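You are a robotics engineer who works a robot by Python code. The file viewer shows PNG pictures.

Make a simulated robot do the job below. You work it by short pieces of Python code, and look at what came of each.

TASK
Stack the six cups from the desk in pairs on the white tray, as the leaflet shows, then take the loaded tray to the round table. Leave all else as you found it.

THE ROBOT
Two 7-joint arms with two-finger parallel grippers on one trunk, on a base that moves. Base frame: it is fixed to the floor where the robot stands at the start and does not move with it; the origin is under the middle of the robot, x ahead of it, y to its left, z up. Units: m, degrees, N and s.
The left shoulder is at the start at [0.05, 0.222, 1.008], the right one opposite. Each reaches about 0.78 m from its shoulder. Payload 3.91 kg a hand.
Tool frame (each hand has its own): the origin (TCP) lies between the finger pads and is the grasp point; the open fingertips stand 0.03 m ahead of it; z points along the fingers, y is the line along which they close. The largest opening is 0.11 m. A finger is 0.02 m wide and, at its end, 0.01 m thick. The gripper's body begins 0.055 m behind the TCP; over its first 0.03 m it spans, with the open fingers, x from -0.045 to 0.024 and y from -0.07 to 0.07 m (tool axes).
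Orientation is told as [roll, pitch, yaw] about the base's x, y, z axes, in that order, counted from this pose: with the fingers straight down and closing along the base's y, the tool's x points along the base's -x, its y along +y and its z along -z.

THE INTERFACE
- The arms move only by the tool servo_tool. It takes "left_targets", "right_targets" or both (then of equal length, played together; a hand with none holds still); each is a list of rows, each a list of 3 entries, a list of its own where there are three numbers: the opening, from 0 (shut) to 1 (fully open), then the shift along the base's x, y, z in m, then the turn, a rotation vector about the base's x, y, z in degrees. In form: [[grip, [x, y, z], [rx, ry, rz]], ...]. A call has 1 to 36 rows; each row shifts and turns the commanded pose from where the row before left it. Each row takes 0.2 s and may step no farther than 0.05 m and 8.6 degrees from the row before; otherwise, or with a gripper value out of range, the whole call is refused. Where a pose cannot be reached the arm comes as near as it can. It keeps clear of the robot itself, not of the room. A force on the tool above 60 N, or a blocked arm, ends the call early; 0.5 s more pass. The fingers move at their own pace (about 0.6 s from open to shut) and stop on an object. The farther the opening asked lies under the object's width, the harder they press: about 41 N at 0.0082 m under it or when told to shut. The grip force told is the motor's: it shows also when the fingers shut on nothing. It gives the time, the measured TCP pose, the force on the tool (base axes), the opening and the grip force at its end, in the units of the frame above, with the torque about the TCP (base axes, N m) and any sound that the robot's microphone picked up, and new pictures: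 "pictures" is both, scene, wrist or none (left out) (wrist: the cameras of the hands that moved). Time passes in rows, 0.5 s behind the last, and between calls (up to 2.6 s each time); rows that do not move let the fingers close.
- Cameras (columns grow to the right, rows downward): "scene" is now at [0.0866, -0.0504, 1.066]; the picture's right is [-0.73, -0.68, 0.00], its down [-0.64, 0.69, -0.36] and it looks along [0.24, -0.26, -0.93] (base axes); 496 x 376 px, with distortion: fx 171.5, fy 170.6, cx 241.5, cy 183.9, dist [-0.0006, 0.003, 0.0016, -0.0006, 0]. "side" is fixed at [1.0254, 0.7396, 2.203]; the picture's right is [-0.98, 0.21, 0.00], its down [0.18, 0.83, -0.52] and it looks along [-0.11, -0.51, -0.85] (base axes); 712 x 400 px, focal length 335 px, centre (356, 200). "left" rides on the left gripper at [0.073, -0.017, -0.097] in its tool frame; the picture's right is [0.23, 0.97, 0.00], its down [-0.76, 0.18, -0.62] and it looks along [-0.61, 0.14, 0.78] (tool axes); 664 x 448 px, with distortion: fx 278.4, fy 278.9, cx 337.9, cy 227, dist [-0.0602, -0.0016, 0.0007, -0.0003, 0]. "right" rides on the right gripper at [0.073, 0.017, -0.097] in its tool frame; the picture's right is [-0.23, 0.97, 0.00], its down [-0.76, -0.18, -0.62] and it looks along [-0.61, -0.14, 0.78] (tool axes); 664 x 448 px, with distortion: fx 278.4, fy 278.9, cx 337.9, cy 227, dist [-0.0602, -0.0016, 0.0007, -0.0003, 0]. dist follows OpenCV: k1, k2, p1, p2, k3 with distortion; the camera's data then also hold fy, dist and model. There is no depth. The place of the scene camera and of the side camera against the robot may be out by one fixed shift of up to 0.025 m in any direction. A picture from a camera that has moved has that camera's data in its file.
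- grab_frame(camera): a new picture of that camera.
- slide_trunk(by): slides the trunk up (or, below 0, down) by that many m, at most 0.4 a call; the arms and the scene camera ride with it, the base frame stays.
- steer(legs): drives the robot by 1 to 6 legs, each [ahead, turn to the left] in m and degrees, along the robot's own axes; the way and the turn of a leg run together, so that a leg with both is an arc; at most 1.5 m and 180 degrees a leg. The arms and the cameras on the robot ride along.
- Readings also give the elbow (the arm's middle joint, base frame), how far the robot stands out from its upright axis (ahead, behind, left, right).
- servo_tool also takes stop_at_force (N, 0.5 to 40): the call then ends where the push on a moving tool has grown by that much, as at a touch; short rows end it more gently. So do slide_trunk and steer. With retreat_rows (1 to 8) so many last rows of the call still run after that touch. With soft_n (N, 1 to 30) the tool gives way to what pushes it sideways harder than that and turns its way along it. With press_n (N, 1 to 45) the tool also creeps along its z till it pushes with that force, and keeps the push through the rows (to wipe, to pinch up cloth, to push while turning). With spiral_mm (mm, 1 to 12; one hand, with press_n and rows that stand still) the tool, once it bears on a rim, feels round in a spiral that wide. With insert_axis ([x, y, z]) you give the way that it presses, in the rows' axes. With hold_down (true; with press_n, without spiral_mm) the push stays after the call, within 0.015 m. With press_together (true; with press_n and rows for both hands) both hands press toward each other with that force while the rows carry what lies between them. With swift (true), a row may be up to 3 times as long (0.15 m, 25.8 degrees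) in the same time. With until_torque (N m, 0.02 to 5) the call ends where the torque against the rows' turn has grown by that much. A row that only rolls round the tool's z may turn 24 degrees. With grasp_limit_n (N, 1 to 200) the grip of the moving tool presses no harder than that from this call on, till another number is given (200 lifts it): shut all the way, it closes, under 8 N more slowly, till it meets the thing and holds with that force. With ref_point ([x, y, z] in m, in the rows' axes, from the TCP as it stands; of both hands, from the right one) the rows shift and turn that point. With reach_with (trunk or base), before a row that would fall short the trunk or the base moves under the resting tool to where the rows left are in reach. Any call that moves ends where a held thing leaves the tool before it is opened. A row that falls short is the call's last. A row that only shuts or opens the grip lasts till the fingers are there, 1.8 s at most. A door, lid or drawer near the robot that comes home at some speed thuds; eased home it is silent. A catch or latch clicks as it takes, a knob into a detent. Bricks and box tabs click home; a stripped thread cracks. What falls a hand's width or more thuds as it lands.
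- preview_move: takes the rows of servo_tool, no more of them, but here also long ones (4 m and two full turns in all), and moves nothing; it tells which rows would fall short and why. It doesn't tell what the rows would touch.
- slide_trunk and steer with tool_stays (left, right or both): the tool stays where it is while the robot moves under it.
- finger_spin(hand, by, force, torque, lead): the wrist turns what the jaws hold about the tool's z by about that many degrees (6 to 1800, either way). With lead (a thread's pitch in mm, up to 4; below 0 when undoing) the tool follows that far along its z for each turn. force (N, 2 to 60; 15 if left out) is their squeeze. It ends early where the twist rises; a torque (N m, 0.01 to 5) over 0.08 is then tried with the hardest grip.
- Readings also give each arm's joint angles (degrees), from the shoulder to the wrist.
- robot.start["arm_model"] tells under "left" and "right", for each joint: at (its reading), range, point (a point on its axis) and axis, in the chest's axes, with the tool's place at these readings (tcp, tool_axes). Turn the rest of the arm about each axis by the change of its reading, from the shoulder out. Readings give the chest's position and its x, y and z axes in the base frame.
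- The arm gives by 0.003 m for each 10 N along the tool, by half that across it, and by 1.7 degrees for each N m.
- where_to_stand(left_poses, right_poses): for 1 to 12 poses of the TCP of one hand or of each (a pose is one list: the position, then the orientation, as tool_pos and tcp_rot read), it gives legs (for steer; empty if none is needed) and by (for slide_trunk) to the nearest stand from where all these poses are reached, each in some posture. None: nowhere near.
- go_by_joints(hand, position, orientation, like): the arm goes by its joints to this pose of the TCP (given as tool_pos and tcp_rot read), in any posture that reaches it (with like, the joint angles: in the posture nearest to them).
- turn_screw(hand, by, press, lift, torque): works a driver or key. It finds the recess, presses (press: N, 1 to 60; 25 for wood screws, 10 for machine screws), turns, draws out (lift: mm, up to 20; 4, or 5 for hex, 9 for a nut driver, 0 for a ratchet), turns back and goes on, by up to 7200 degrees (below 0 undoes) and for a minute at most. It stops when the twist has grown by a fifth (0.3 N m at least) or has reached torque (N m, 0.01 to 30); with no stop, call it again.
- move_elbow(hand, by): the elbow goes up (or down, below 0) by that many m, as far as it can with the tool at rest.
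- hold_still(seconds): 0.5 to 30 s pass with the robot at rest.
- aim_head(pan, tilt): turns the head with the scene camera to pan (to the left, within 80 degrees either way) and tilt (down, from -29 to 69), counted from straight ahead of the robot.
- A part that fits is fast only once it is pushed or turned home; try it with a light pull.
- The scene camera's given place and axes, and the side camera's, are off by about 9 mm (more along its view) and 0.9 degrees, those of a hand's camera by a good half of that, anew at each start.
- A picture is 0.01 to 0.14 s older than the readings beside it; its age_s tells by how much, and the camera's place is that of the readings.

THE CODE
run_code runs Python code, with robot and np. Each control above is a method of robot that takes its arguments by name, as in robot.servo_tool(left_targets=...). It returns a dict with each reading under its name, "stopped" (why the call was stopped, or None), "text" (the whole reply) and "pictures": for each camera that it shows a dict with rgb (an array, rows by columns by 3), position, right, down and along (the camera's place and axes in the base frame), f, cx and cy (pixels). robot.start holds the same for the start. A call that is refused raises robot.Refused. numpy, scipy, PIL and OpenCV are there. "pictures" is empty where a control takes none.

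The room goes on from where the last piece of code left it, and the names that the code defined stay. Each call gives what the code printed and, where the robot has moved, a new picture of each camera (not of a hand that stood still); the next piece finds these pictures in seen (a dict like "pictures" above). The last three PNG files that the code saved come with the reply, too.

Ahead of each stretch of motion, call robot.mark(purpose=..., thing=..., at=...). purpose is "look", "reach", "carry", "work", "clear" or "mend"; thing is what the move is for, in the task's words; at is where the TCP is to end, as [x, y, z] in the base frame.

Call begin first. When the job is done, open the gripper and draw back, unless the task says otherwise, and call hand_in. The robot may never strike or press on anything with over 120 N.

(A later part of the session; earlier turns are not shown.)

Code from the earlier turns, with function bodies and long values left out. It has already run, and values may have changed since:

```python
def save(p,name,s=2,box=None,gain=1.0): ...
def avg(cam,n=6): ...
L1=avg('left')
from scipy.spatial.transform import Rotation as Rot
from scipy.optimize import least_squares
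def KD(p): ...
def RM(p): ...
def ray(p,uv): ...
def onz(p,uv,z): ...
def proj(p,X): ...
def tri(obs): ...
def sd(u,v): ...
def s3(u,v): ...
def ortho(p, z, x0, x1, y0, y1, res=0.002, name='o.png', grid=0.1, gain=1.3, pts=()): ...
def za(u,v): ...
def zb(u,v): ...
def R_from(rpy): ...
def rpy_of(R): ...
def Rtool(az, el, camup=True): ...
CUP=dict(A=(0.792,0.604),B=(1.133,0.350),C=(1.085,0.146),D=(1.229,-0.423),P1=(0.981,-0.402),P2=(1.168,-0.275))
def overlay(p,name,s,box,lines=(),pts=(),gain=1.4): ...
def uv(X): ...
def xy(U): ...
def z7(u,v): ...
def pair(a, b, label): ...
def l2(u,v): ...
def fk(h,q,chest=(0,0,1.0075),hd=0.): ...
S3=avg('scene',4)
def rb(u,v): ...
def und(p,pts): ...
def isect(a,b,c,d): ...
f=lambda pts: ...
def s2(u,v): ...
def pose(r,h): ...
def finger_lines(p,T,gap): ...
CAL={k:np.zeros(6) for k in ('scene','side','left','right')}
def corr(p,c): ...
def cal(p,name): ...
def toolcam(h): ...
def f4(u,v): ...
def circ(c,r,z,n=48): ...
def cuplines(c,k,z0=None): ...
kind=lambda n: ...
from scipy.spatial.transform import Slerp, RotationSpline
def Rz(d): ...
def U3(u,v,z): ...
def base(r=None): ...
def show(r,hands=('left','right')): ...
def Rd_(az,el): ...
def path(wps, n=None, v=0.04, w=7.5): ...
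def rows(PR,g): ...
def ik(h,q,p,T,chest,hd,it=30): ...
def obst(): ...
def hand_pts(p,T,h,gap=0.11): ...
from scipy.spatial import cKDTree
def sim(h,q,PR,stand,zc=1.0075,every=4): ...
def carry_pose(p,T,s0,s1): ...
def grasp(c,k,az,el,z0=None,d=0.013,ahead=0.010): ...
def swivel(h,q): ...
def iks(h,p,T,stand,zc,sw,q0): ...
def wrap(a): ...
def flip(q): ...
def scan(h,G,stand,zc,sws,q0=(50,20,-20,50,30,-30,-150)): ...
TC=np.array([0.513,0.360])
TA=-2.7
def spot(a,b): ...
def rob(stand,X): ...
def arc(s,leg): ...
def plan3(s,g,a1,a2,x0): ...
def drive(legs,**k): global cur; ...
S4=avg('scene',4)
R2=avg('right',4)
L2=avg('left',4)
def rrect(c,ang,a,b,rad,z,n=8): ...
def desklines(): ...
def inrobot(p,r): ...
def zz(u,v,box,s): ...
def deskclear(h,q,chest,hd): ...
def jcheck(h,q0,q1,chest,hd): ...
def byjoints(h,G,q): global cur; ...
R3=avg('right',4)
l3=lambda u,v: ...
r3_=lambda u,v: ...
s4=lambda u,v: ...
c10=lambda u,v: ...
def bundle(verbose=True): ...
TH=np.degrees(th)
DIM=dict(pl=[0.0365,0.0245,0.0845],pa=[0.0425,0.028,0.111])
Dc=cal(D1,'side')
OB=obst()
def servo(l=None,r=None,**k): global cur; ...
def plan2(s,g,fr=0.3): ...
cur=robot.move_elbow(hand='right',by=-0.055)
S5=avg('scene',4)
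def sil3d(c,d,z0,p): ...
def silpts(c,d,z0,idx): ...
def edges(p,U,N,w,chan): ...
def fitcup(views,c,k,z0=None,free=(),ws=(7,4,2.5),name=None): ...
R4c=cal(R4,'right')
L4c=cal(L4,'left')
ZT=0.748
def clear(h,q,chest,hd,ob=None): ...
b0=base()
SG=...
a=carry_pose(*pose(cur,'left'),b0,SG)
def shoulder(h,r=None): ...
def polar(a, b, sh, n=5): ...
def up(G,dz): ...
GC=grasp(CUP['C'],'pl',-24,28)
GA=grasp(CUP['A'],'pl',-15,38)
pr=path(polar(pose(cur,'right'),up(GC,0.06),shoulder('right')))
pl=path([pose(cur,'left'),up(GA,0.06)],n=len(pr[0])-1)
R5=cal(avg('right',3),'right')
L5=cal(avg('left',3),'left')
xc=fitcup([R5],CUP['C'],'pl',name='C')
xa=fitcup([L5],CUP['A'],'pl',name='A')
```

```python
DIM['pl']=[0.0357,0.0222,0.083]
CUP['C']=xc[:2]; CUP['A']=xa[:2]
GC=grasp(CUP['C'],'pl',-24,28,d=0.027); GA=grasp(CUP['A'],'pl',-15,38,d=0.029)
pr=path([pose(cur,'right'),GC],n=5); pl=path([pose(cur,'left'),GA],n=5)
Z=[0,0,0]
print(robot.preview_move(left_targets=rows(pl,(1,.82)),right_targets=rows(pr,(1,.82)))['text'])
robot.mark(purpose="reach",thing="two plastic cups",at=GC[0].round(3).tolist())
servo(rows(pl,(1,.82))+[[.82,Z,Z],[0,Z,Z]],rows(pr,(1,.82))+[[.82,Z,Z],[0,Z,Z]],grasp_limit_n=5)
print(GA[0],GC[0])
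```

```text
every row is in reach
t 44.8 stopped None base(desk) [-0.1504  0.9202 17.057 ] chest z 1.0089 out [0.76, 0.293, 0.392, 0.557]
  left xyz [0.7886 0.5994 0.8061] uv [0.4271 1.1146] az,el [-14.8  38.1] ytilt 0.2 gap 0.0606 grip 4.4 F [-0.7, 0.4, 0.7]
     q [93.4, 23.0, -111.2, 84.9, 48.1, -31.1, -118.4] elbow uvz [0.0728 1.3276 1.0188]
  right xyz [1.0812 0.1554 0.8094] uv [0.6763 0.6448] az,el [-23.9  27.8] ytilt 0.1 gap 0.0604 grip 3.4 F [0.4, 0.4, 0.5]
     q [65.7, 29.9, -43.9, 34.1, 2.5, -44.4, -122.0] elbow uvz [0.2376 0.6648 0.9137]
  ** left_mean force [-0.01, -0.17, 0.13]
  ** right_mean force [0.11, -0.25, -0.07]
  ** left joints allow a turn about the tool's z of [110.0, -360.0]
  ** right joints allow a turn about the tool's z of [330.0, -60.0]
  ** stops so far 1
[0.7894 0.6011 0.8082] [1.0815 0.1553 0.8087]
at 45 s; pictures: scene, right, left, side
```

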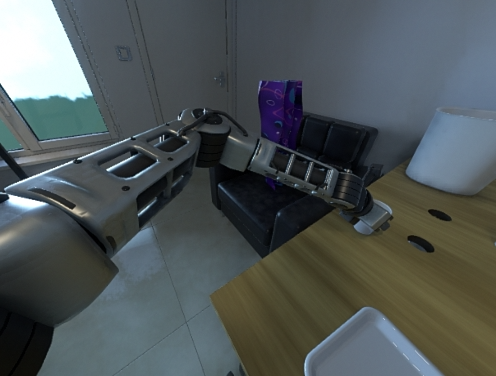

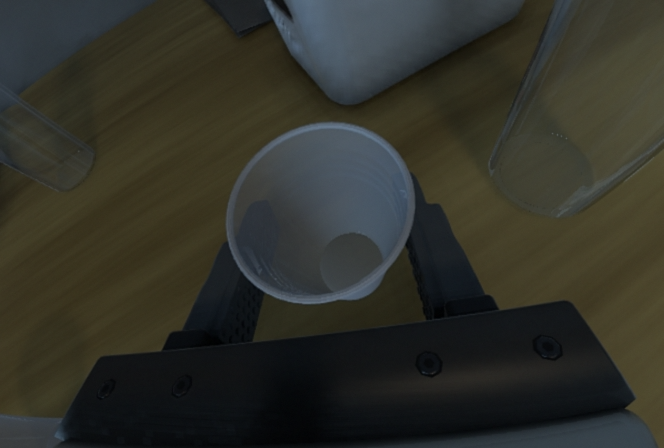

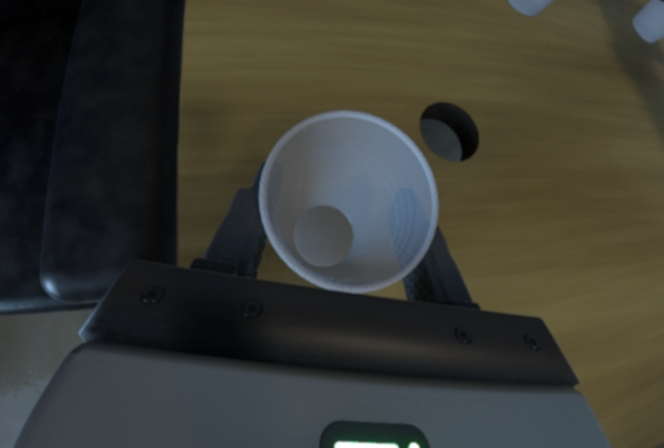

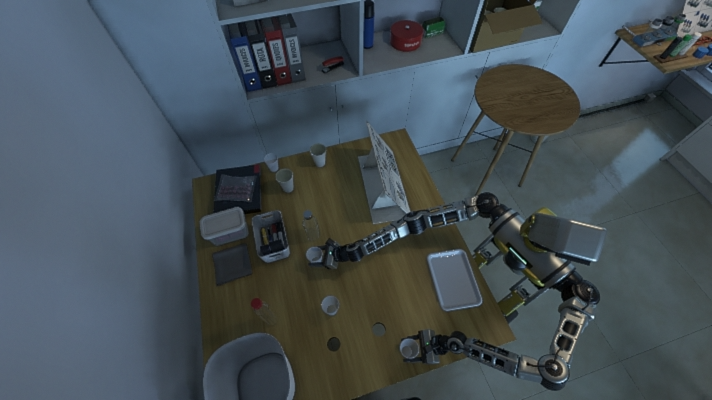

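```python
R6=cal(avg('right',3),'right'); L6=cal(avg('left',3),'left')
def intool(pic,r,h):
    return corr(dict(toolcam(h),rgb=pic['rgb']),CAL[h])
xc=fitcup([R6],CUP['C'],'pl',name='C'); xa=fitcup([L6],CUP['A'],'pl',name='A')
HOLD={}
for h,x in (('right',xc),('left',xa)):
    p,T=pose(cur,h); HOLD[h]=(T.T@(np.r_[x[:2],ZT]-p),T.T@[0,0,1.]); print(h,HOLD[h])
def heldlines(h,k,r=None):
    p,T=pose(r or cur,h); b=p+T@HOLD[h][0]; a=T@HOLD[h][1]; e1=np.cross(a,[1,0,0]); e1/=np.linalg.norm(e1); e2=np.cross(a,e1); t=np.linspace(0,2*np.pi,49)[:,None]; d=DIM[k]
    return [b+a*d[2]+d[0]*(np.cos(t)*e1+np.sin(t)*e2),b+d[1]*(np.cos(t)*e1+np.sin(t)*e2)]
robot.mark(purpose="carry",thing="two plastic cups",at=[0.555,0.295,0.812])
cur=robot.slide_trunk(by=0.19); show(cur)
R7=cal(avg('right',2),'right'); L7=cal(avg('left',2),'left')
overlay(R7,'a.png',3,(160,80,520,360),heldlines('right','pl')); overlay(L7,'b.png',3,(160,80,520,360),heldlines('left','pl'))
```

```text
fit C xy [1.089  0.1549] uv [0.684  0.6435] r,rb,h,z0 [0.0357 0.0222 0.083  0.748 ] med px 0.84 n 71
fit A xy [0.7966 0.5978] uv [0.4349 1.1122] r,rb,h,z0 [0.0357 0.0222 0.083  0.748 ] med px 1.13 n 78
right (array([-0.0508, -0.0021,  0.0353]), array([ 0.8846,  0.0024, -0.4664]))
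left (array([-0.0407,  0.0001,  0.0422]), array([ 0.7869,  0.0043, -0.617 ]))
t 48.7 stopped the arm was blocked (the scanner: something stands in the trunk's way); the commanded pose is now the measured one base(desk) [-0.1504  0.9202 17.057 ] chest z 1.1636 out [0.76, 0.293, 0.391, 0.556]
  left xyz [0.7894 0.6009 0.9604] uv [0.4281 1.116 ] az,el [-14.8  38.1] ytilt 0.2 gap 0.0606 grip 3.5 F [-0.2, 0.1, -0.6]
     q [93.9, 22.7, -111.9, 84.9, 48.1, -30.7, -117.8] elbow uvz [0.0708 1.3234 1.1748]
  right xyz [1.0814 0.155  0.9634] uv [0.6765 0.6444] az,el [-23.7  27.9] ytilt 0.0 gap 0.0603 grip 3.7 F [-0.5, 1.0, 0.4]
     q [65.8, 29.8, -44.0, 33.7, 2.5, -44.2, -121.9] elbow uvz [0.2401 0.6631 1.0658]
  ** stops so far 2
at 49 s; pictures: scene, right, left, side, a.png, b.png
```

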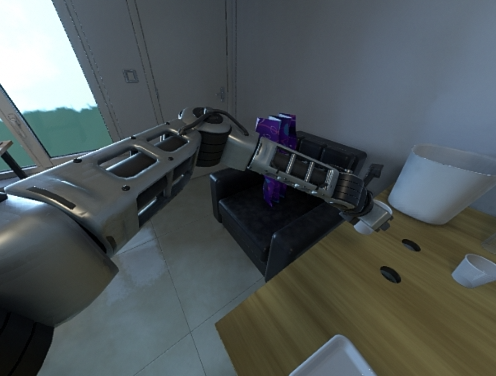

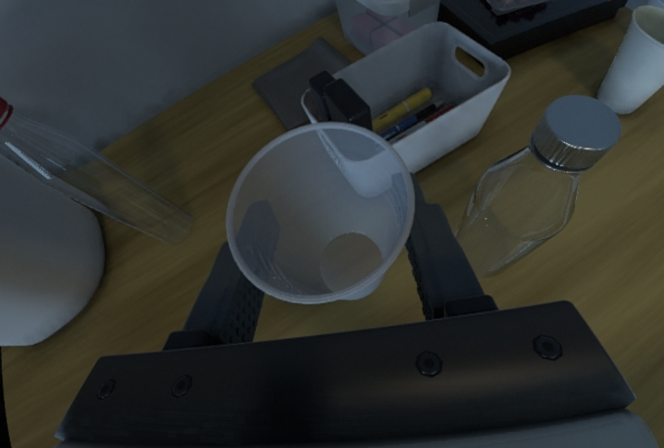

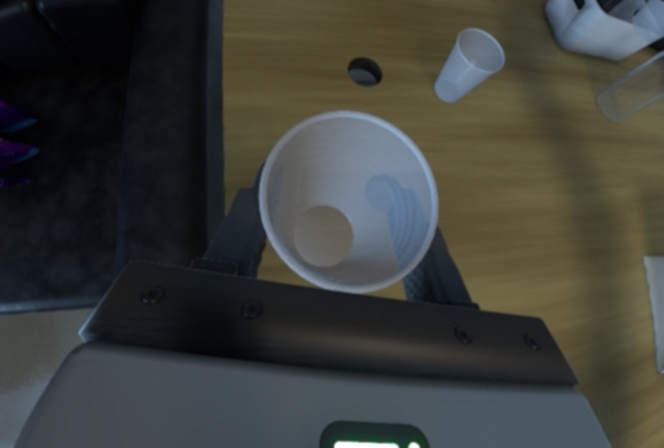

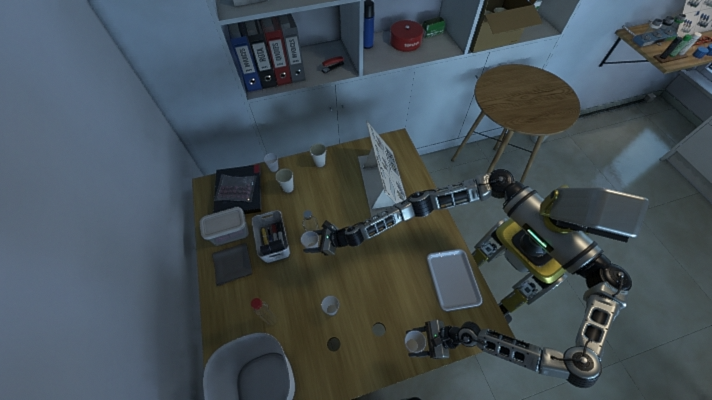

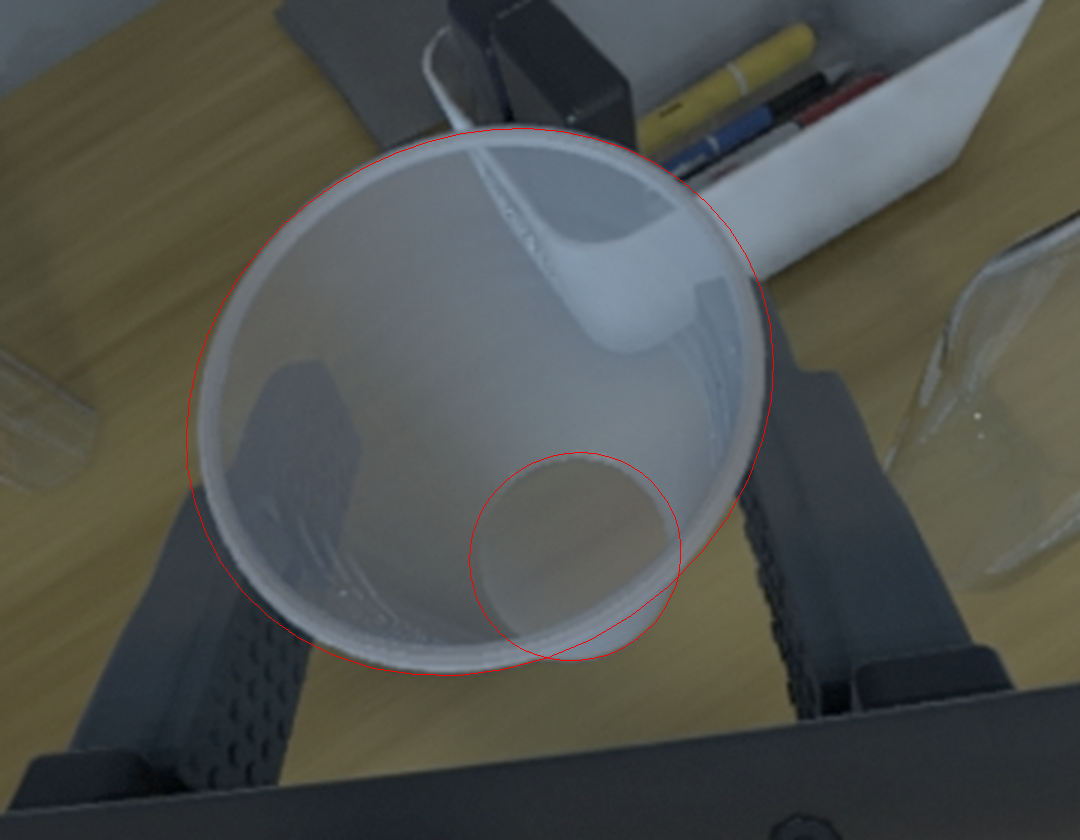

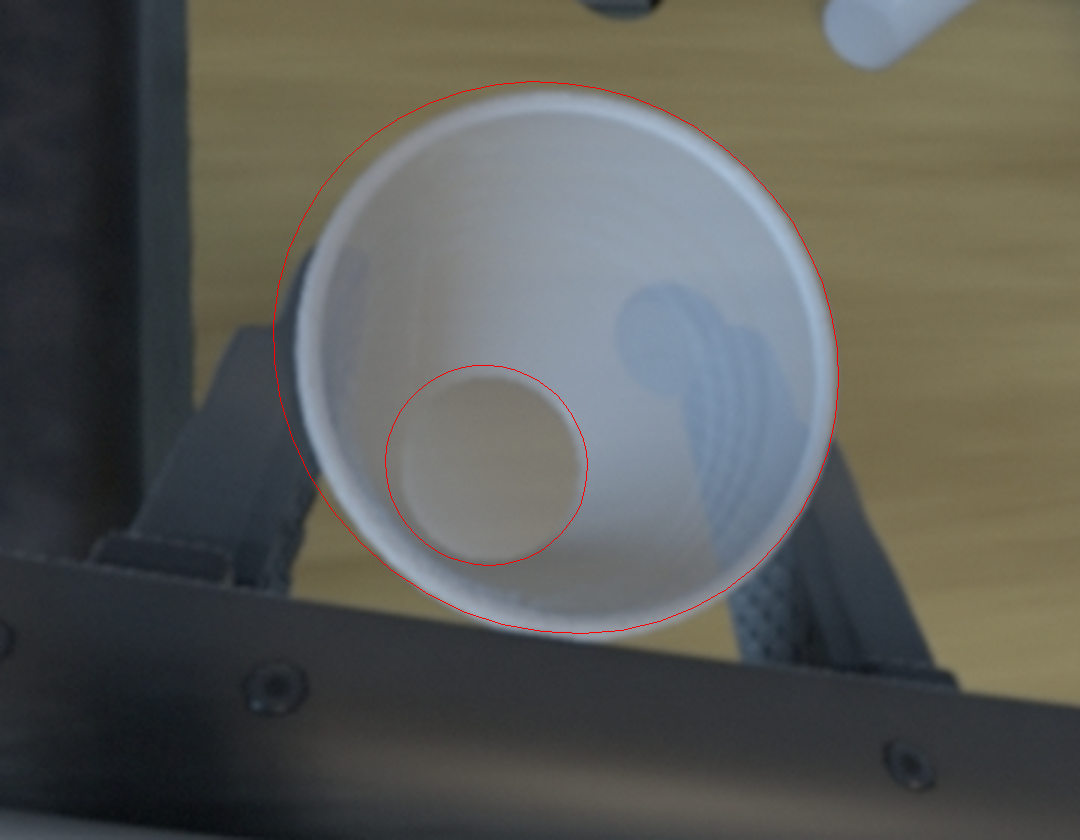

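```python
def trayout(x,n=7):
    a,b,rad=x[3:6]; P=[]
    for k,(sx,sy) in enumerate(((1,1),(-1,1),(-1,-1),(1,-1))):
        c=np.array([sx*(a-rad),sy*(b-rad)]); arcp=[c+rad*np.array([np.cos(t),np.sin(t)]) for t in np.linspace(k*np.pi/2,(k+1)*np.pi/2,n)]
        P+=arcp; sx2,sy2=((1,1),(-1,1),(-1,-1),(1,-1))[(k+1)%4]; t=(k+1)*np.pi/2
        nx=np.array([sx2*(a-rad),sy2*(b-rad)])+rad*np.array([np.cos(t),np.sin(t)])
        P+=list(np.linspace(arcp[-1],nx,22)[1:-1])
    Q=np.array(P)@Rz(x[2])[:2,:2].T+x[:2]; return np.c_[Q,np.full(len(Q),x[6])]
def fittray(views,x,sig,ws=(6,3,2),name=''):
    x=np.array(x,float); x0=x.copy()
    for w in ws:
        obs=[]
        for p in views:
            X=trayout(x); U=proj(p,X); c=(X-p['position'])@RM(p); vis=(c[:,2]>0.03)&(np.hypot(c[:,0],c[:,1])<1.7*c[:,2])
            T=np.roll(U,-1,0)-np.roll(U,1,0); N=np.c_[T[:,1],-T[:,0]]; N/=np.linalg.norm(N,axis=1)[:,None]
            if np.mean(np.sum(N*(U-U.mean(0)),1)[vis])<0: N=-N
            rgb=p['rgb'].astype(float); E=edges(p,U,N,w,rgb[...,2])
            o=U+N*(E[:,:1]+4); o=np.clip(o,0,[rgb.shape[1]-1,rgb.shape[0]-1]).astype(int); col=rgb[o[:,1],o[:,0]]
            ok=vis&(E[:,1]>5)&(col[:,0]>col[:,2]*1.1)
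            obs.append((p,np.where(ok)[0],(U+N*E[:,:1])[ok],N[ok]))
        f=lambda y:np.concatenate([np.sum((proj(p,trayout(y))[i]-U)*N,1) for p,i,U,N in obs]+[(y-x0)/sig])
        s=least_squares(f,x,loss='cauchy',f_scale=0.7,x_scale=np.array([.001,.001,.3,.001,.001,.001,.001])); x=s.x
    print('tray',name,x,'med px %.2f'%np.median(np.abs(s.fun)),[len(o[1]) for o in obs]); return x
TV=[cal(S4,'scene'),cal(S5,'scene'),cal(S3,'scene'),cal(L2,'left'),cal(L1,'left'),cal(R2,'right'),cal(R3,'right'),Dc]
TX=fittray(TV,[*TC,TA,0.09,0.128,0.025,0.766],np.array([.02,.02,5,.01,.01,.01,.01]),name='all')
for v in TV: fittray([v],TX,np.array([.01,.01,2,1e-6,1e-6,1e-6,1e-6]))
overlay(TV[5],'a.png',6,(480,20,664,220),[trayout(TX)]); overlay(TV[6],'b.png',6,(190,260,390,360),[trayout(TX)])
```

```text
tray all [ 0.5157  0.3623 -2.837   0.0908  0.1295  0.0295  0.7628] med px 0.27 [108, 66, 102, 55, 57, 71, 28, 108]
tray  [ 0.5153  0.3595 -2.6131  0.0908  0.1295  0.0295  0.7628] med px 0.22 [108]
tray  [ 0.5153  0.3583 -2.6162  0.0908  0.1295  0.0295  0.7628] med px 0.23 [67]
tray  [ 0.5128  0.3626 -2.5754  0.0908  0.1295  0.0295  0.7628] med px 0.09 [101]
tray  [ 0.5173  0.3623 -2.4439  0.0908  0.1295  0.0295  0.7628] med px 0.24 [55]
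tray  [ 0.5158  0.3629 -2.5752  0.0908  0.1295  0.0295  0.7628] med px 0.21 [57]
tray  [ 0.5156  0.3622 -2.8331  0.0908  0.1295  0.0295  0.7628] med px 0.25 [71]
tray  [ 0.5161  0.3644 -2.5876  0.0908  0.1295  0.0295  0.7628] med px 0.06 [28]
tray  [ 0.5158  0.3653 -2.8897  0.0908  0.1295  0.0295  0.7628] med px 0.25 [108]
at 49 s; pictures: a.png, b.png
```

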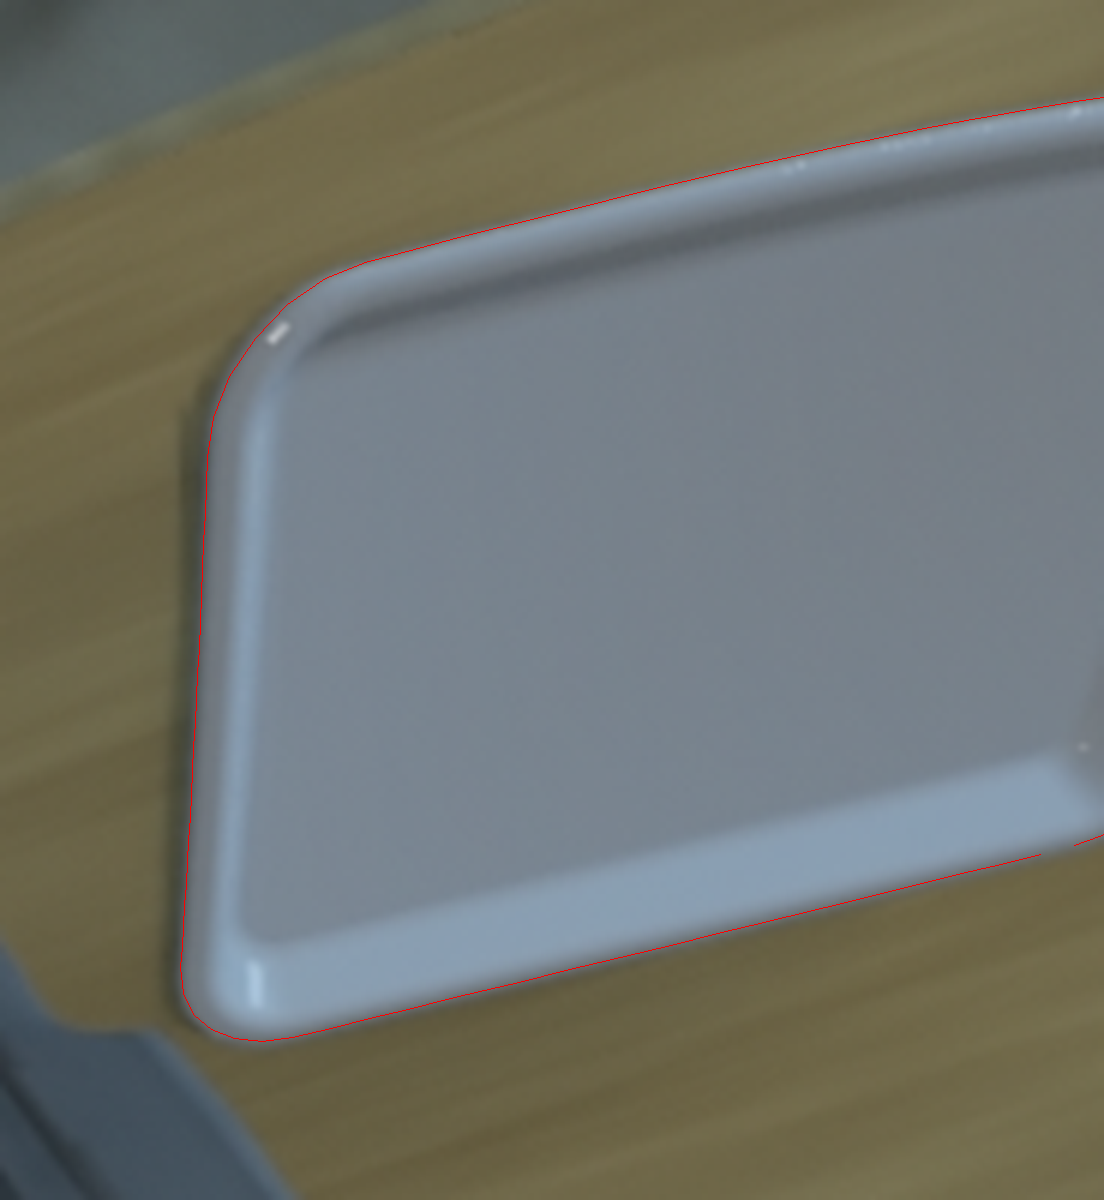

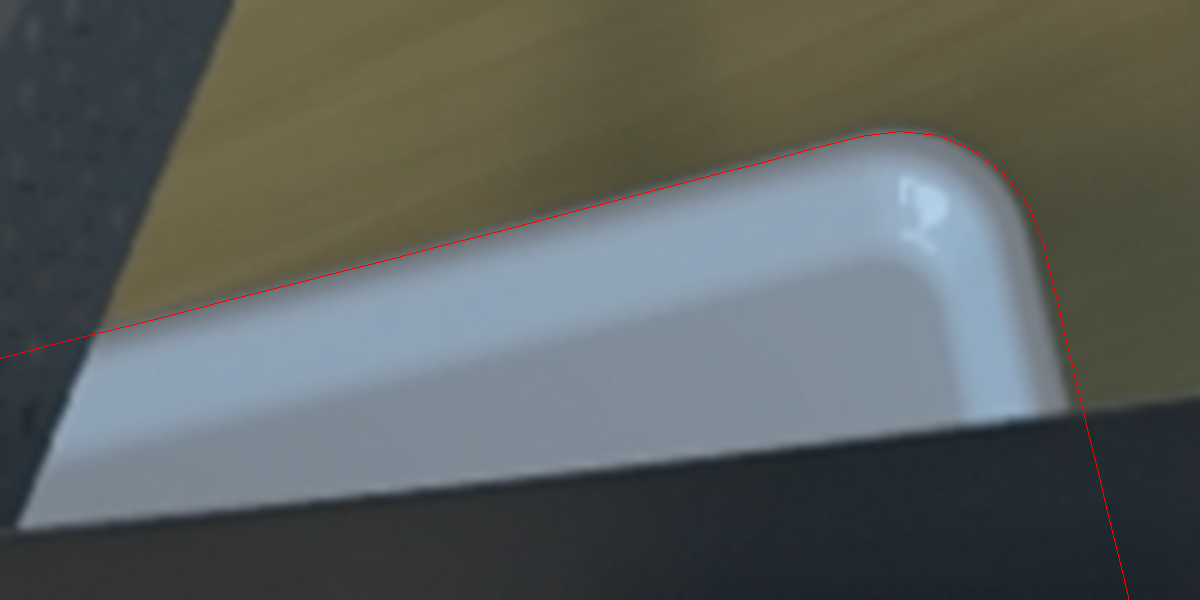

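```python
TC=TX[:2].copy(); TA=-2.7
SP=dict(far=spot(0.041,-0.063),near=spot(-0.041,-0.063),paper=spot(0,0.062)); print({k:uv(x) for k,x in SP.items()})
ZF=ZT+0.003
def placepose(h,c,az,z0):
    # tool pose that stands the held cup upright at c with its base at z0
    o,a=HOLD[h]; el=np.degrees(np.arcsin(-a[2])); T=Rd_(az,el)
    v=T@a; ax=np.cross(v,[0,0,1]); T=Rot.from_rotvec(ax).as_matrix()@T
    return np.r_[c[:2],z0]-T@o,T
b0=base(); ST=arc(b0,[-0.24,0]); print(ST); zc=cur['chest position'][2]
PC=placepose('right',SP['far'],20,ZF); PA=placepose('left',SP['near'],-28,ZF)
preC=carry_pose(*up(PC,0.14),ST,b0)
pr=path([pose(cur,'right'),(0.5*(pose(cur,'right')[0]+preC[0])+U3(0.06,0.04,0)-U3(0,0,0)+[0,0,0.01],Rd_(-2,28)),preC])
q=sim('right',cur['right_joint angles'],pr,b0,zc,every=3)
q=sim('right',q,path([up(PC,0.14),PC]),ST,zc,every=3)
aL=carry_pose(*pose(cur,'left'),b0,ST); print(uv(aL[0]))
q=sim('left',cur['left_joint angles'],path([aL,up(PA,0.05),PA]),ST,zc,every=3)
```

```text
{'far': array([0.1646, 0.8362]), 'near': array([0.0835, 0.8478]), 'paper': array([0.1418, 0.9658])}
[-0.3799  0.8498 17.057 ]
   0 [  65.   30.  -44.   34.    3.  -44. -122.] err 0.000 elb [0.24 0.66 1.07] {'leaflet': 0.078, 'bottle': 0.043, 'cab': 0.888, 'desk': 0.19}
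   3 [  59.   32.  -44.   54.    4.  -52. -122.] err 0.000 elb [0.23 0.65 1.04] {'leaflet': 0.081, 'bottle': 0.124, 'cab': 0.9, 'desk': 0.194}
   6 [  52.   35.  -46.   77.    7.  -58. -124.] err 0.000 elb [0.21 0.63 1.02] {'leaflet': 0.077, 'bottle': 0.217, 'cab': 0.881, 'desk': 0.195}
   9 [  44.   39.  -48.   99.    7.  -64. -122.] err 0.000 elb [0.18 0.61 1.  ] {'leaflet': 0.076, 'bottle': 0.297, 'cab': 0.853, 'desk': 0.191}
   12 [  35.   44.  -51.  120.    3.  -68. -119.] err 0.000 elb [0.15 0.58 0.99] {'leaflet': 0.088, 'bottle': 0.375, 'cab': 0.825, 'desk': 0.181}
   13 [  34.   45.  -51.  122.    3.  -69. -119.] err 0.000 elb [0.15 0.57 0.99] {'leaflet': 0.091, 'bottle': 0.384, 'cab': 0.82, 'desk': 0.18}
  min {'leaflet': 0.075, 'bottle': 0.043, 'cab': 0.82, 'desk': 0.18}
   0 [  34.   45.  -51.  122.    3.  -69. -119.] err 0.000 elb [-0.08  0.5   0.99] {'leaflet': 0.233, 'bottle': 0.506, 'cab': 0.75, 'desk': 0.18}
   3 [  27.   43.  -54.  114.   -8.  -60. -114.] err 0.000 elb [-0.1   0.5   0.96] {'leaflet': 0.215, 'bottle': 0.504, 'cab': 0.751, 'desk': 0.109}
   6 [  22.   39.  -55.  104.  -18.  -51. -107.] err 0.000 elb [-0.12  0.52  0.94] {'leaflet': 0.194, 'bottle': 0.503, 'cab': 0.762, 'desk': 0.039}
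  min {'leaflet': 0.194, 'bottle': 0.503, 'cab': 0.749, 'desk': 0.039}
[0.1986 1.0456]
   0 [  94.   23. -112.   85.   48.  -30. -118.] err 0.000 elb [-0.16  1.25  1.17] {'leaflet': 0.425, 'bottle': 0.627, 'cab': 1.29, 'desk': 0.184}
   3 [  90.   19. -108.   97.   35.  -42. -106.] err 0.000 elb [-0.15  1.24  1.16] {'leaflet': 0.354, 'bottle': 0.615, 'cab': 1.205, 'desk': 0.174}
   6 [  82.   11. -108.  101.   24.  -50.  -99.] err 0.000 elb [-0.13  1.2   1.12] {'leaflet': 0.289, 'bottle': 0.621, 'cab': 1.12, 'desk': 0.132}
   9 [  74.    7. -112.   95.   14.  -45.  -97.] err 0.000 elb [-0.13  1.18  1.07] {'leaflet': 0.258, 'bottle': 0.629, 'cab': 1.096, 'desk': 0.069}
   11 [  69.    6. -113.   90.    8.  -43.  -96.] err 0.000 elb [-0.14  1.17  1.05] {'leaflet': 0.249, 'bottle': 0.629, 'cab': 1.096, 'desk': 0.032}
  min {'leaflet': 0.249, 'bottle': 0.615, 'cab': 1.096, 'desk': 0.032}
at 49 s; pictures: none, as the robot has not moved
```

```python
robot.mark(purpose="carry",thing="plastic cup to the white tray",at=PC[0].round(3).tolist())
print(robot.preview_move(right_targets=rows(pr,0.))['text'])
servo(None,rows(pr,0.))
drive([[-0.24,0.0]])
R8=cal(avg('right',3),'right'); L8=cal(avg('left',3),'left')
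LL=[trayout(TX)]+[circ(SP[k],0.022,ZF) for k in SP]
overlay(R8,'a.png',2,(0,0,664,448),LL+heldlines('right','pl')); overlay(L8,'b.png',2,(0,0,664,448),LL+heldlines('left','pl'))
```

```text
every row is in reach
t 51.6 stopped None base(desk) [-0.1504  0.9202 17.057 ] chest z 1.1636 out [0.656, 0.293, 0.391, 0.493]
  right xyz [0.7681 0.3855 0.9496] uv [0.3864 0.9036] az,el [20.  27.7] ytilt -0.0 gap 0.0603 grip 3.3 F [0.1, 0.2, 0.4]
     q [35.1, 45.1, -52.5, 122.0, 2.5, -68.5, -117.6] elbow uvz [0.1508 0.5731 0.9888]
  ** right joints allow a turn about the tool's z of [150.0, -120.0]
  ** stops so far 2
t 53.6 stopped None base(desk) [-0.3793  0.8522 16.657 ] chest z 1.1628 out [0.656, 0.293, 0.391, 0.492]
  left xyz [0.5693 0.509  0.9614] uv [0.2002 1.0454] az,el [-14.8  38.1] ytilt 0.2 gap 0.0606 grip 3.2 F [-0.2, -0.7, 0.7]
     q [93.9, 22.8, -111.9, 84.9, 48.1, -30.7, -117.8] elbow uvz [-0.1508  1.2552  1.1771]
  right xyz [0.5498 0.2955 0.9514] uv [0.1606 0.8347] az,el [19.9 27.7] ytilt -0.0 gap 0.0603 grip 3.2 F [0.8, 0.6, 0.3]
     q [35.2, 45.1, -52.5, 121.8, 2.6, -68.5, -117.7] elbow uvz [-0.0741  0.5065  0.9907]
  ** stops so far 2
at 54 s; pictures: scene, right, left, side, a.png, b.png
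```

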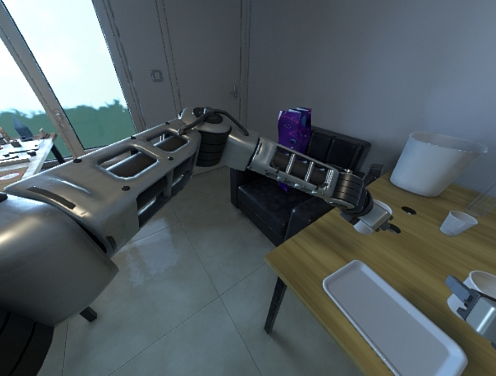

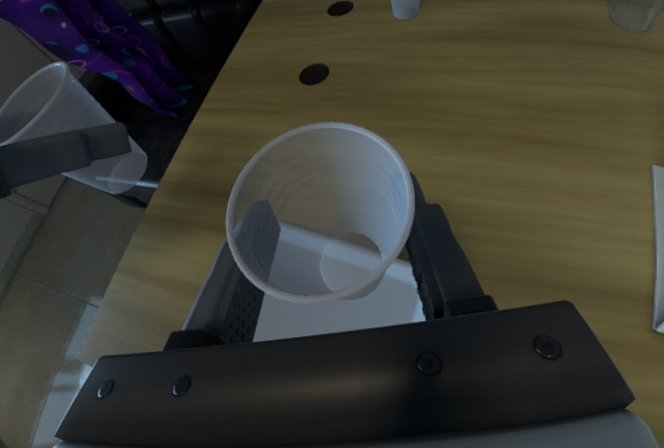

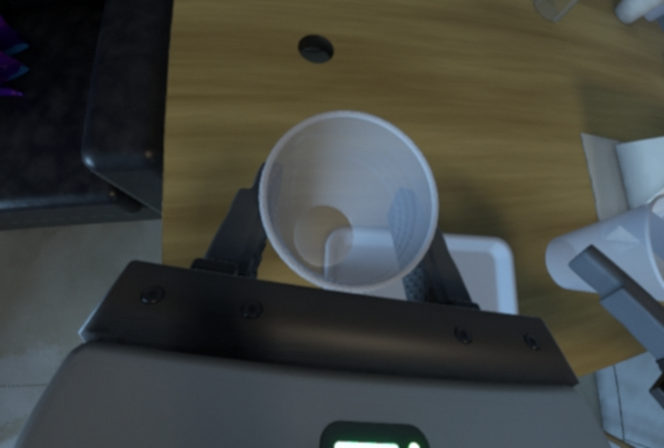

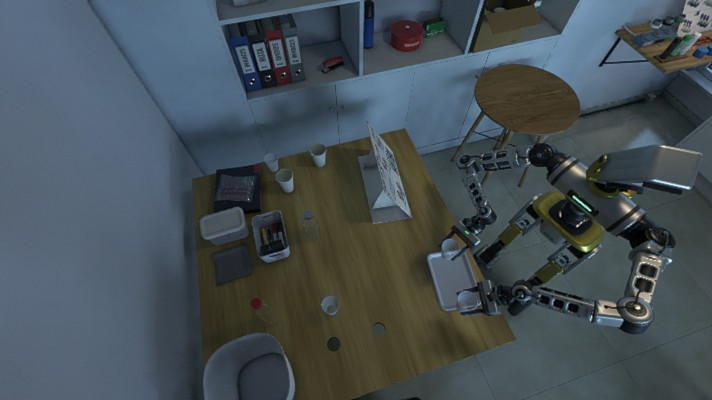

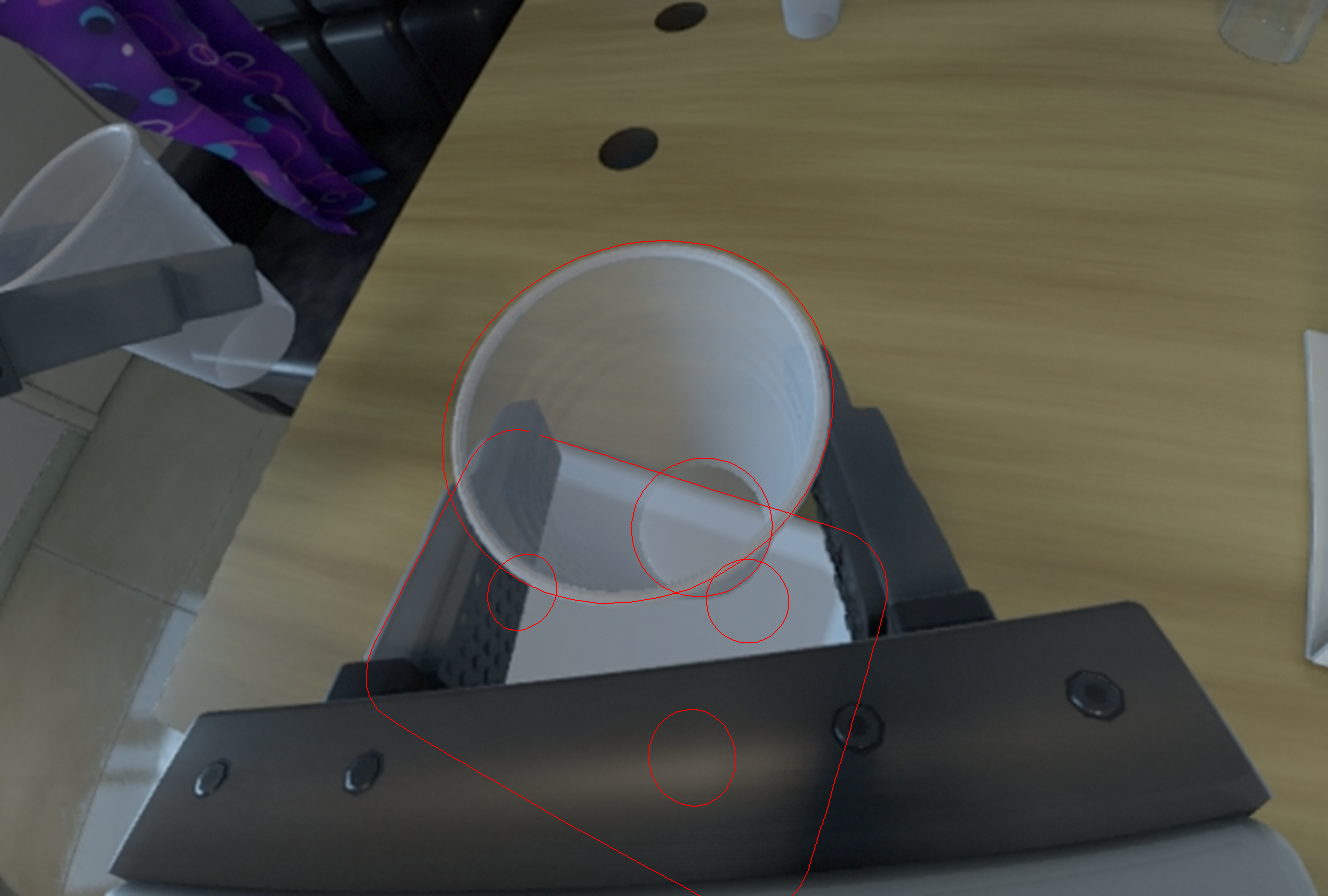

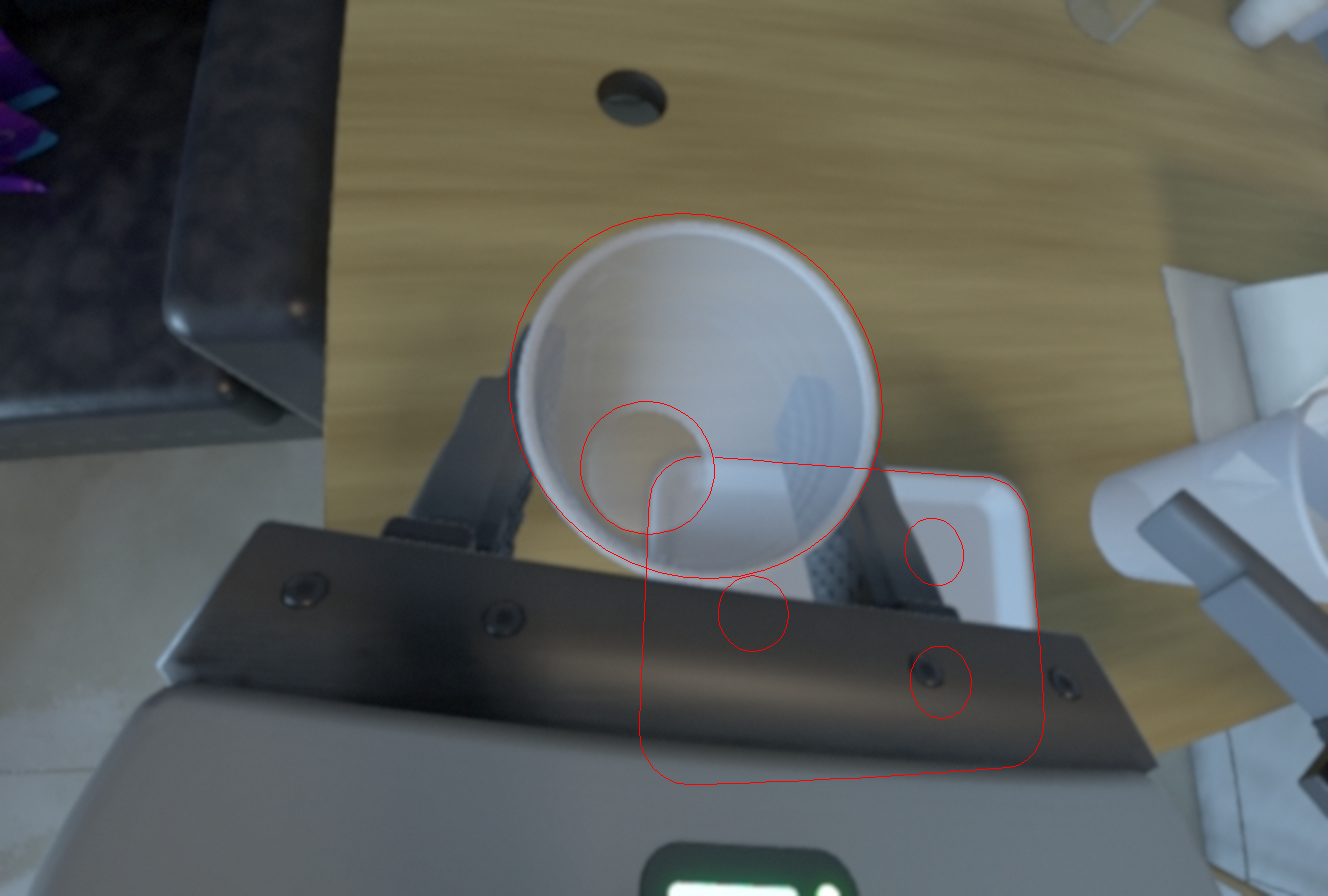

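```python
PC=placepose('right',SP['far'],20,ZF)
pr=path([pose(cur,'right'),up(PC,0.012)],n=6); rr=rows(pr,0.)+[[0,[0,0,-0.008],Z],[0,[0,0,-0.004],Z],[0,Z,Z]]
robot.mark(purpose="carry",thing="plastic cup to the white tray",at=PC[0].round(3).tolist())
servo(None,rr); print(PC[0])
R9=cal(avg('right',2),'right'); L9=cal(avg('left',2),'left')
overlay(L9,'b.png',4,(380,180,664,400),[trayout(TX),circ(SP['far'],0.022,ZF),circ(SP['far'],0.0357,ZF+0.083)])
```

```text
t 56.1 stopped None base(desk) [-0.3798  0.8519 16.657 ] chest z 1.1628 out [0.656, 0.293, 0.391, 0.474]
  right xyz [0.547  0.2906 0.8128] uv [0.1573 0.8301] az,el [19.9 27.7] ytilt -0.0 gap 0.0603 grip 3.4 F [0.1, -0.1, -1.2]
     q [22.9, 40.3, -57.3, 104.1, -18.5, -50.8, -105.3] elbow uvz [-0.1168  0.5108  0.9492]
  ** right joints allow a turn about the tool's z of [160.0, -130.0]
  ** stops so far 2
[0.5477 0.2924 0.8124]
at 56 s; pictures: scene, right, side, b.png
```

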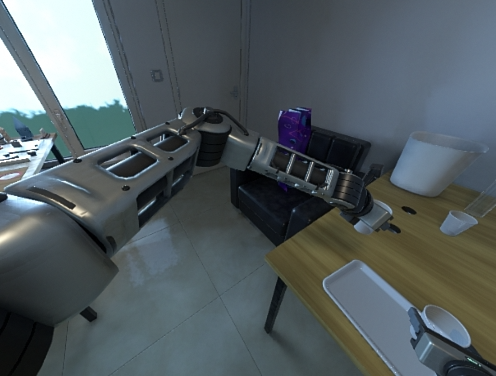

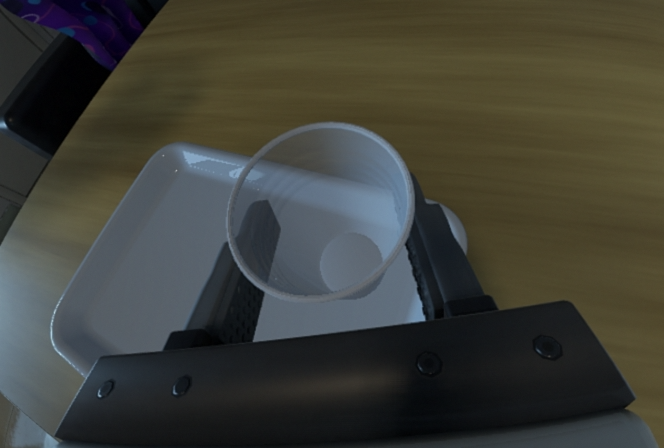

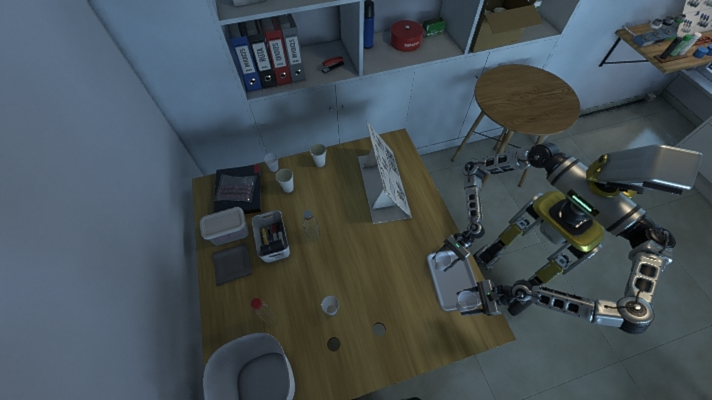

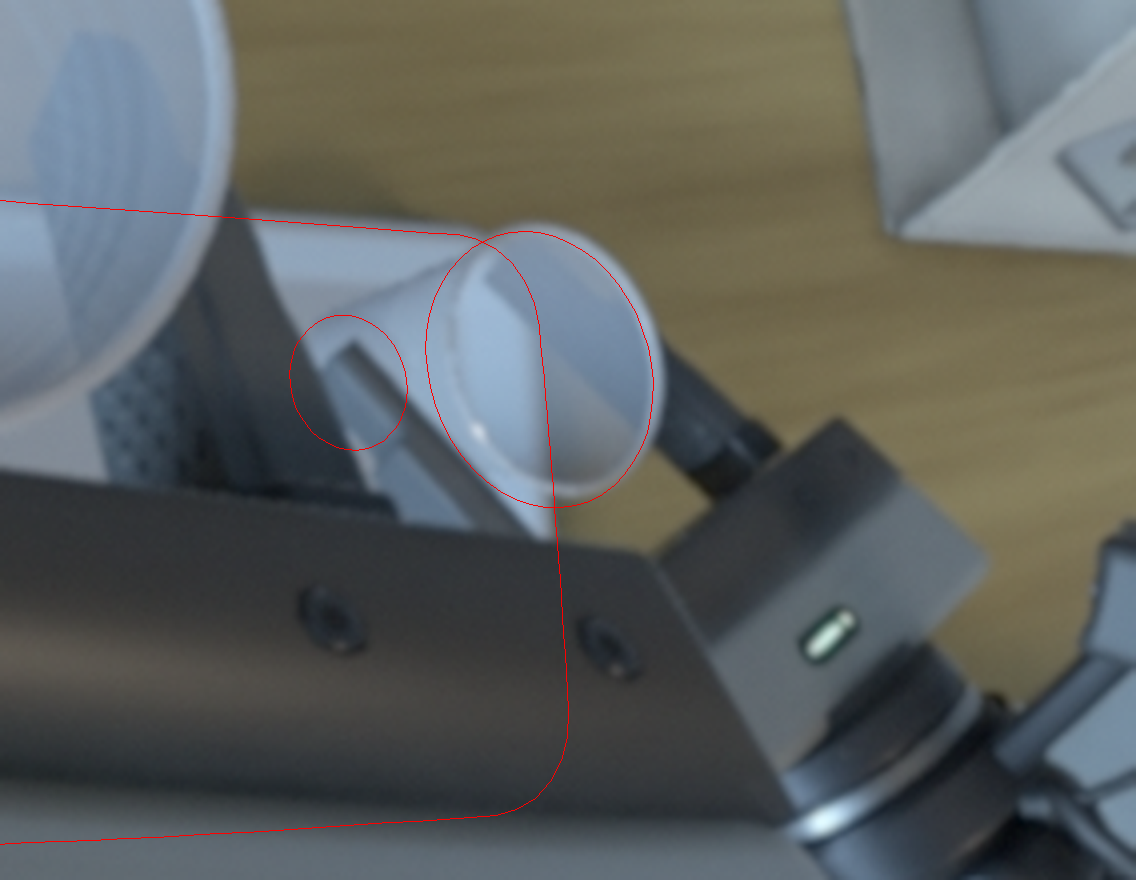

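```python
def jway(h,q0,q1,r=None,n=7,chest=None,hd=None):
    r=r or cur; chest=r['chest position'] if chest is None else chest; hd=r['robot x, y, heading'][2] if hd is None else hd
    return [fk(h,np.array(q0)+(np.array(q1)-np.array(q0))*t,chest,hd)[:2] for t in np.linspace(0,1,n)]
def parkcheck(q):
    out=[]
    for hdg in (-74,-81,-90):
        c=clear('right',q,np.r_[xy([-0.235,-0.015]),0.87],hdg+TH); out.append(round(float(c['cab']),3))
    a,B,P,A=fk('right',q,(0,0,0),0); hp=hand_pts(a,B,'right')
    return out,'zmin',round(min(P[3][2]-0.07,P[5][2]-0.05,hp[:,2].min()),3),'ymin',round(min(P[3][1]-0.07,hp[:,1].min()),2),'tcp',a.round(2)
b0=base(); zc=cur['chest position'][2]; p0=pose(cur,'right')
p1=(p0[0]-0.05*p0[1][:,2]+[0,0,0.06],p0[1])
q1,e=ik('right',cur['right_joint angles'],*p1,cur['chest position'],cur['robot x, y, heading'][2]); print(q1)
for qp in ([90,108,0,115,0,-20,-100],[100,115,-15,110,0,-30,-100],[75,115,10,105,-10,-40,-100],[60,112,20,110,-15,-50,-105],[-30,85,100,95,-15,-50,-105]):
    wp=[p0]+jway('right',q1,qp); pr=path(wp); print(qp,len(pr[0])-1,parkcheck(np.array(qp,float)))
    q=sim('right',cur['right_joint angles'],pr,b0,zc,every=100); print('   ->',parkcheck(q))
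```

```text
[  23.9013   48.0495  -55.2477  125.0575  -10.0757  -64.9362 -110.4038]
[90, 108, 0, 115, 0, -20, -100] 33 ([0.141, 0.166, 0.2], 'zmin', np.float64(-0.05), 'ymin', np.float64(-0.58), 'tcp', array([-0.  , -0.39,  0.48]))
   0 [  23.   40.  -58.  104.  -18.  -51. -106.] err 0.000 elb [-0.12  0.51  0.95] {'leaflet': 0.193, 'bottle': 0.503, 'cab': 0.759, 'desk': 0.04}
   33 [ 90. 110.  -2. 115.  -6. -20. -92.] err 0.000 elb [-0.29  0.36  1.18] {'leaflet': 0.543, 'bottle': 0.903, 'cab': 0.605, 'desk': 0.437}
  min {'leaflet': 0.164, 'bottle': 0.441, 'cab': 0.604, 'desk': 0.04}
   -> ([0.141, 0.166, 0.2], 'zmin', np.float64(-0.05), 'ymin', np.float64(-0.57), 'tcp', array([-0.  , -0.39,  0.48]))
[100, 115, -15, 110, 0, -30, -100] 34 ([0.125, 0.166, 0.2], 'zmin', np.float64(-0.072), 'ymin', np.float64(-0.57), 'tcp', array([-0.02, -0.5 ,  0.46]))
   0 [  23.   40.  -58.  104.  -18.  -51. -106.] err 0.000 elb [-0.12  0.51  0.95] {'leaflet': 0.193, 'bottle': 0.503, 'cab': 0.759, 'desk': 0.04}
   34 [ 96. 122. -17. 110.  -9. -31. -84.] err 0.000 elb [-0.34  0.37  1.17] {'leaflet': 0.558, 'bottle': 0.906, 'cab': 0.608, 'desk': 0.437}
  min {'leaflet': 0.148, 'bottle': 0.429, 'cab': 0.607, 'desk': 0.04}
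   -> ([0.125, 0.166, 0.2], 'zmin', np.float64(-0.066), 'ymin', np.float64(-0.57), 'tcp', array([-0.02, -0.5 ,  0.46]))
[75, 115, 10, 105, -10, -40, -100] 36 ([0.14, 0.166, 0.2], 'zmin', np.float64(-0.018), 'ymin', np.float64(-0.56), 'tcp', array([-0.05, -0.47,  0.51]))
   0 [  23.   40.  -58.  104.  -18.  -51. -106.] err 0.000 elb [-0.12  0.51  0.95] {'leaflet': 0.193, 'bottle': 0.503, 'cab': 0.759, 'desk': 0.04}
   36 [  75.  114.   10.  105.  -10.  -40. -101.] err 0.000 elb [-0.3   0.36  1.21] {'leaflet': 0.558, 'bottle': 0.906, 'cab': 0.61, 'desk': 0.437}
  min {'leaflet': 0.12, 'bottle': 0.418, 'cab': 0.607, 'desk': 0.04}
   -> ([0.14, 0.166, 0.2], 'zmin', np.float64(-0.018), 'ymin', np.float64(-0.56), 'tcp', array([-0.05, -0.47,  0.51]))
[60, 112, 20, 110, -15, -50, -105] 34 ([0.092, 0.136, 0.197], 'zmin', np.float64(0.005), 'ymin', np.float64(-0.57), 'tcp', array([ 0.01, -0.44,  0.51]))
   0 [  23.   40.  -58.  104.  -18.  -51. -106.] err 0.000 elb [-0.12  0.51  0.95] {'leaflet': 0.193, 'bottle': 0.503, 'cab': 0.759, 'desk': 0.04}
   34 [ 124.   68.  -19.  110.   -4.  -43. -158.] err 0.000 elb [-0.11  0.42  1.24] {'leaflet': 0.415, 'bottle': 0.755, 'cab': 0.669, 'desk': 0.434}
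  min {'leaflet': 0.117, 'bottle': 0.421, 'cab': 0.618, 'desk': 0.04}
   -> ([-0.032, 0.025, 0.104], 'zmin', np.float64(0.012), 'ymin', np.float64(-0.57), 'tcp', array([ 0.01, -0.44,  0.51]))
[-30, 85, 100, 95, -15, -50, -105] 31 ([-0.085, -0.017, 0.077], 'zmin', np.float64(-0.074), 'ymin', np.float64(-0.74), 'tcp', array([ 0.15, -0.68,  0.4 ]))
   0 [  23.   40.  -58.  104.  -18.  -51. -106.] err 0.000 elb [-0.12  0.51  0.95] {'leaflet': 0.193, 'bottle': 0.503, 'cab': 0.759, 'desk': 0.04}
   31 [ 52. 134. -30.  95.  -5. -59. -48.] err 0.000 elb [-0.35  0.4   1.3 ] {'leaflet': 0.527, 'bottle': 0.84, 'cab': 0.491, 'desk': 0.437}
  min {'leaflet': 0.064, 'bottle': 0.385, 'cab': 0.491, 'desk': 0.04}
   -> ([-0.086, -0.018, 0.076], 'zmin', np.float64(0.068), 'ymin', np.float64(-0.74), 'tcp', array([ 0.15, -0.68,  0.4 ]))
at 56 s; pictures: none, as the robot has not moved
```

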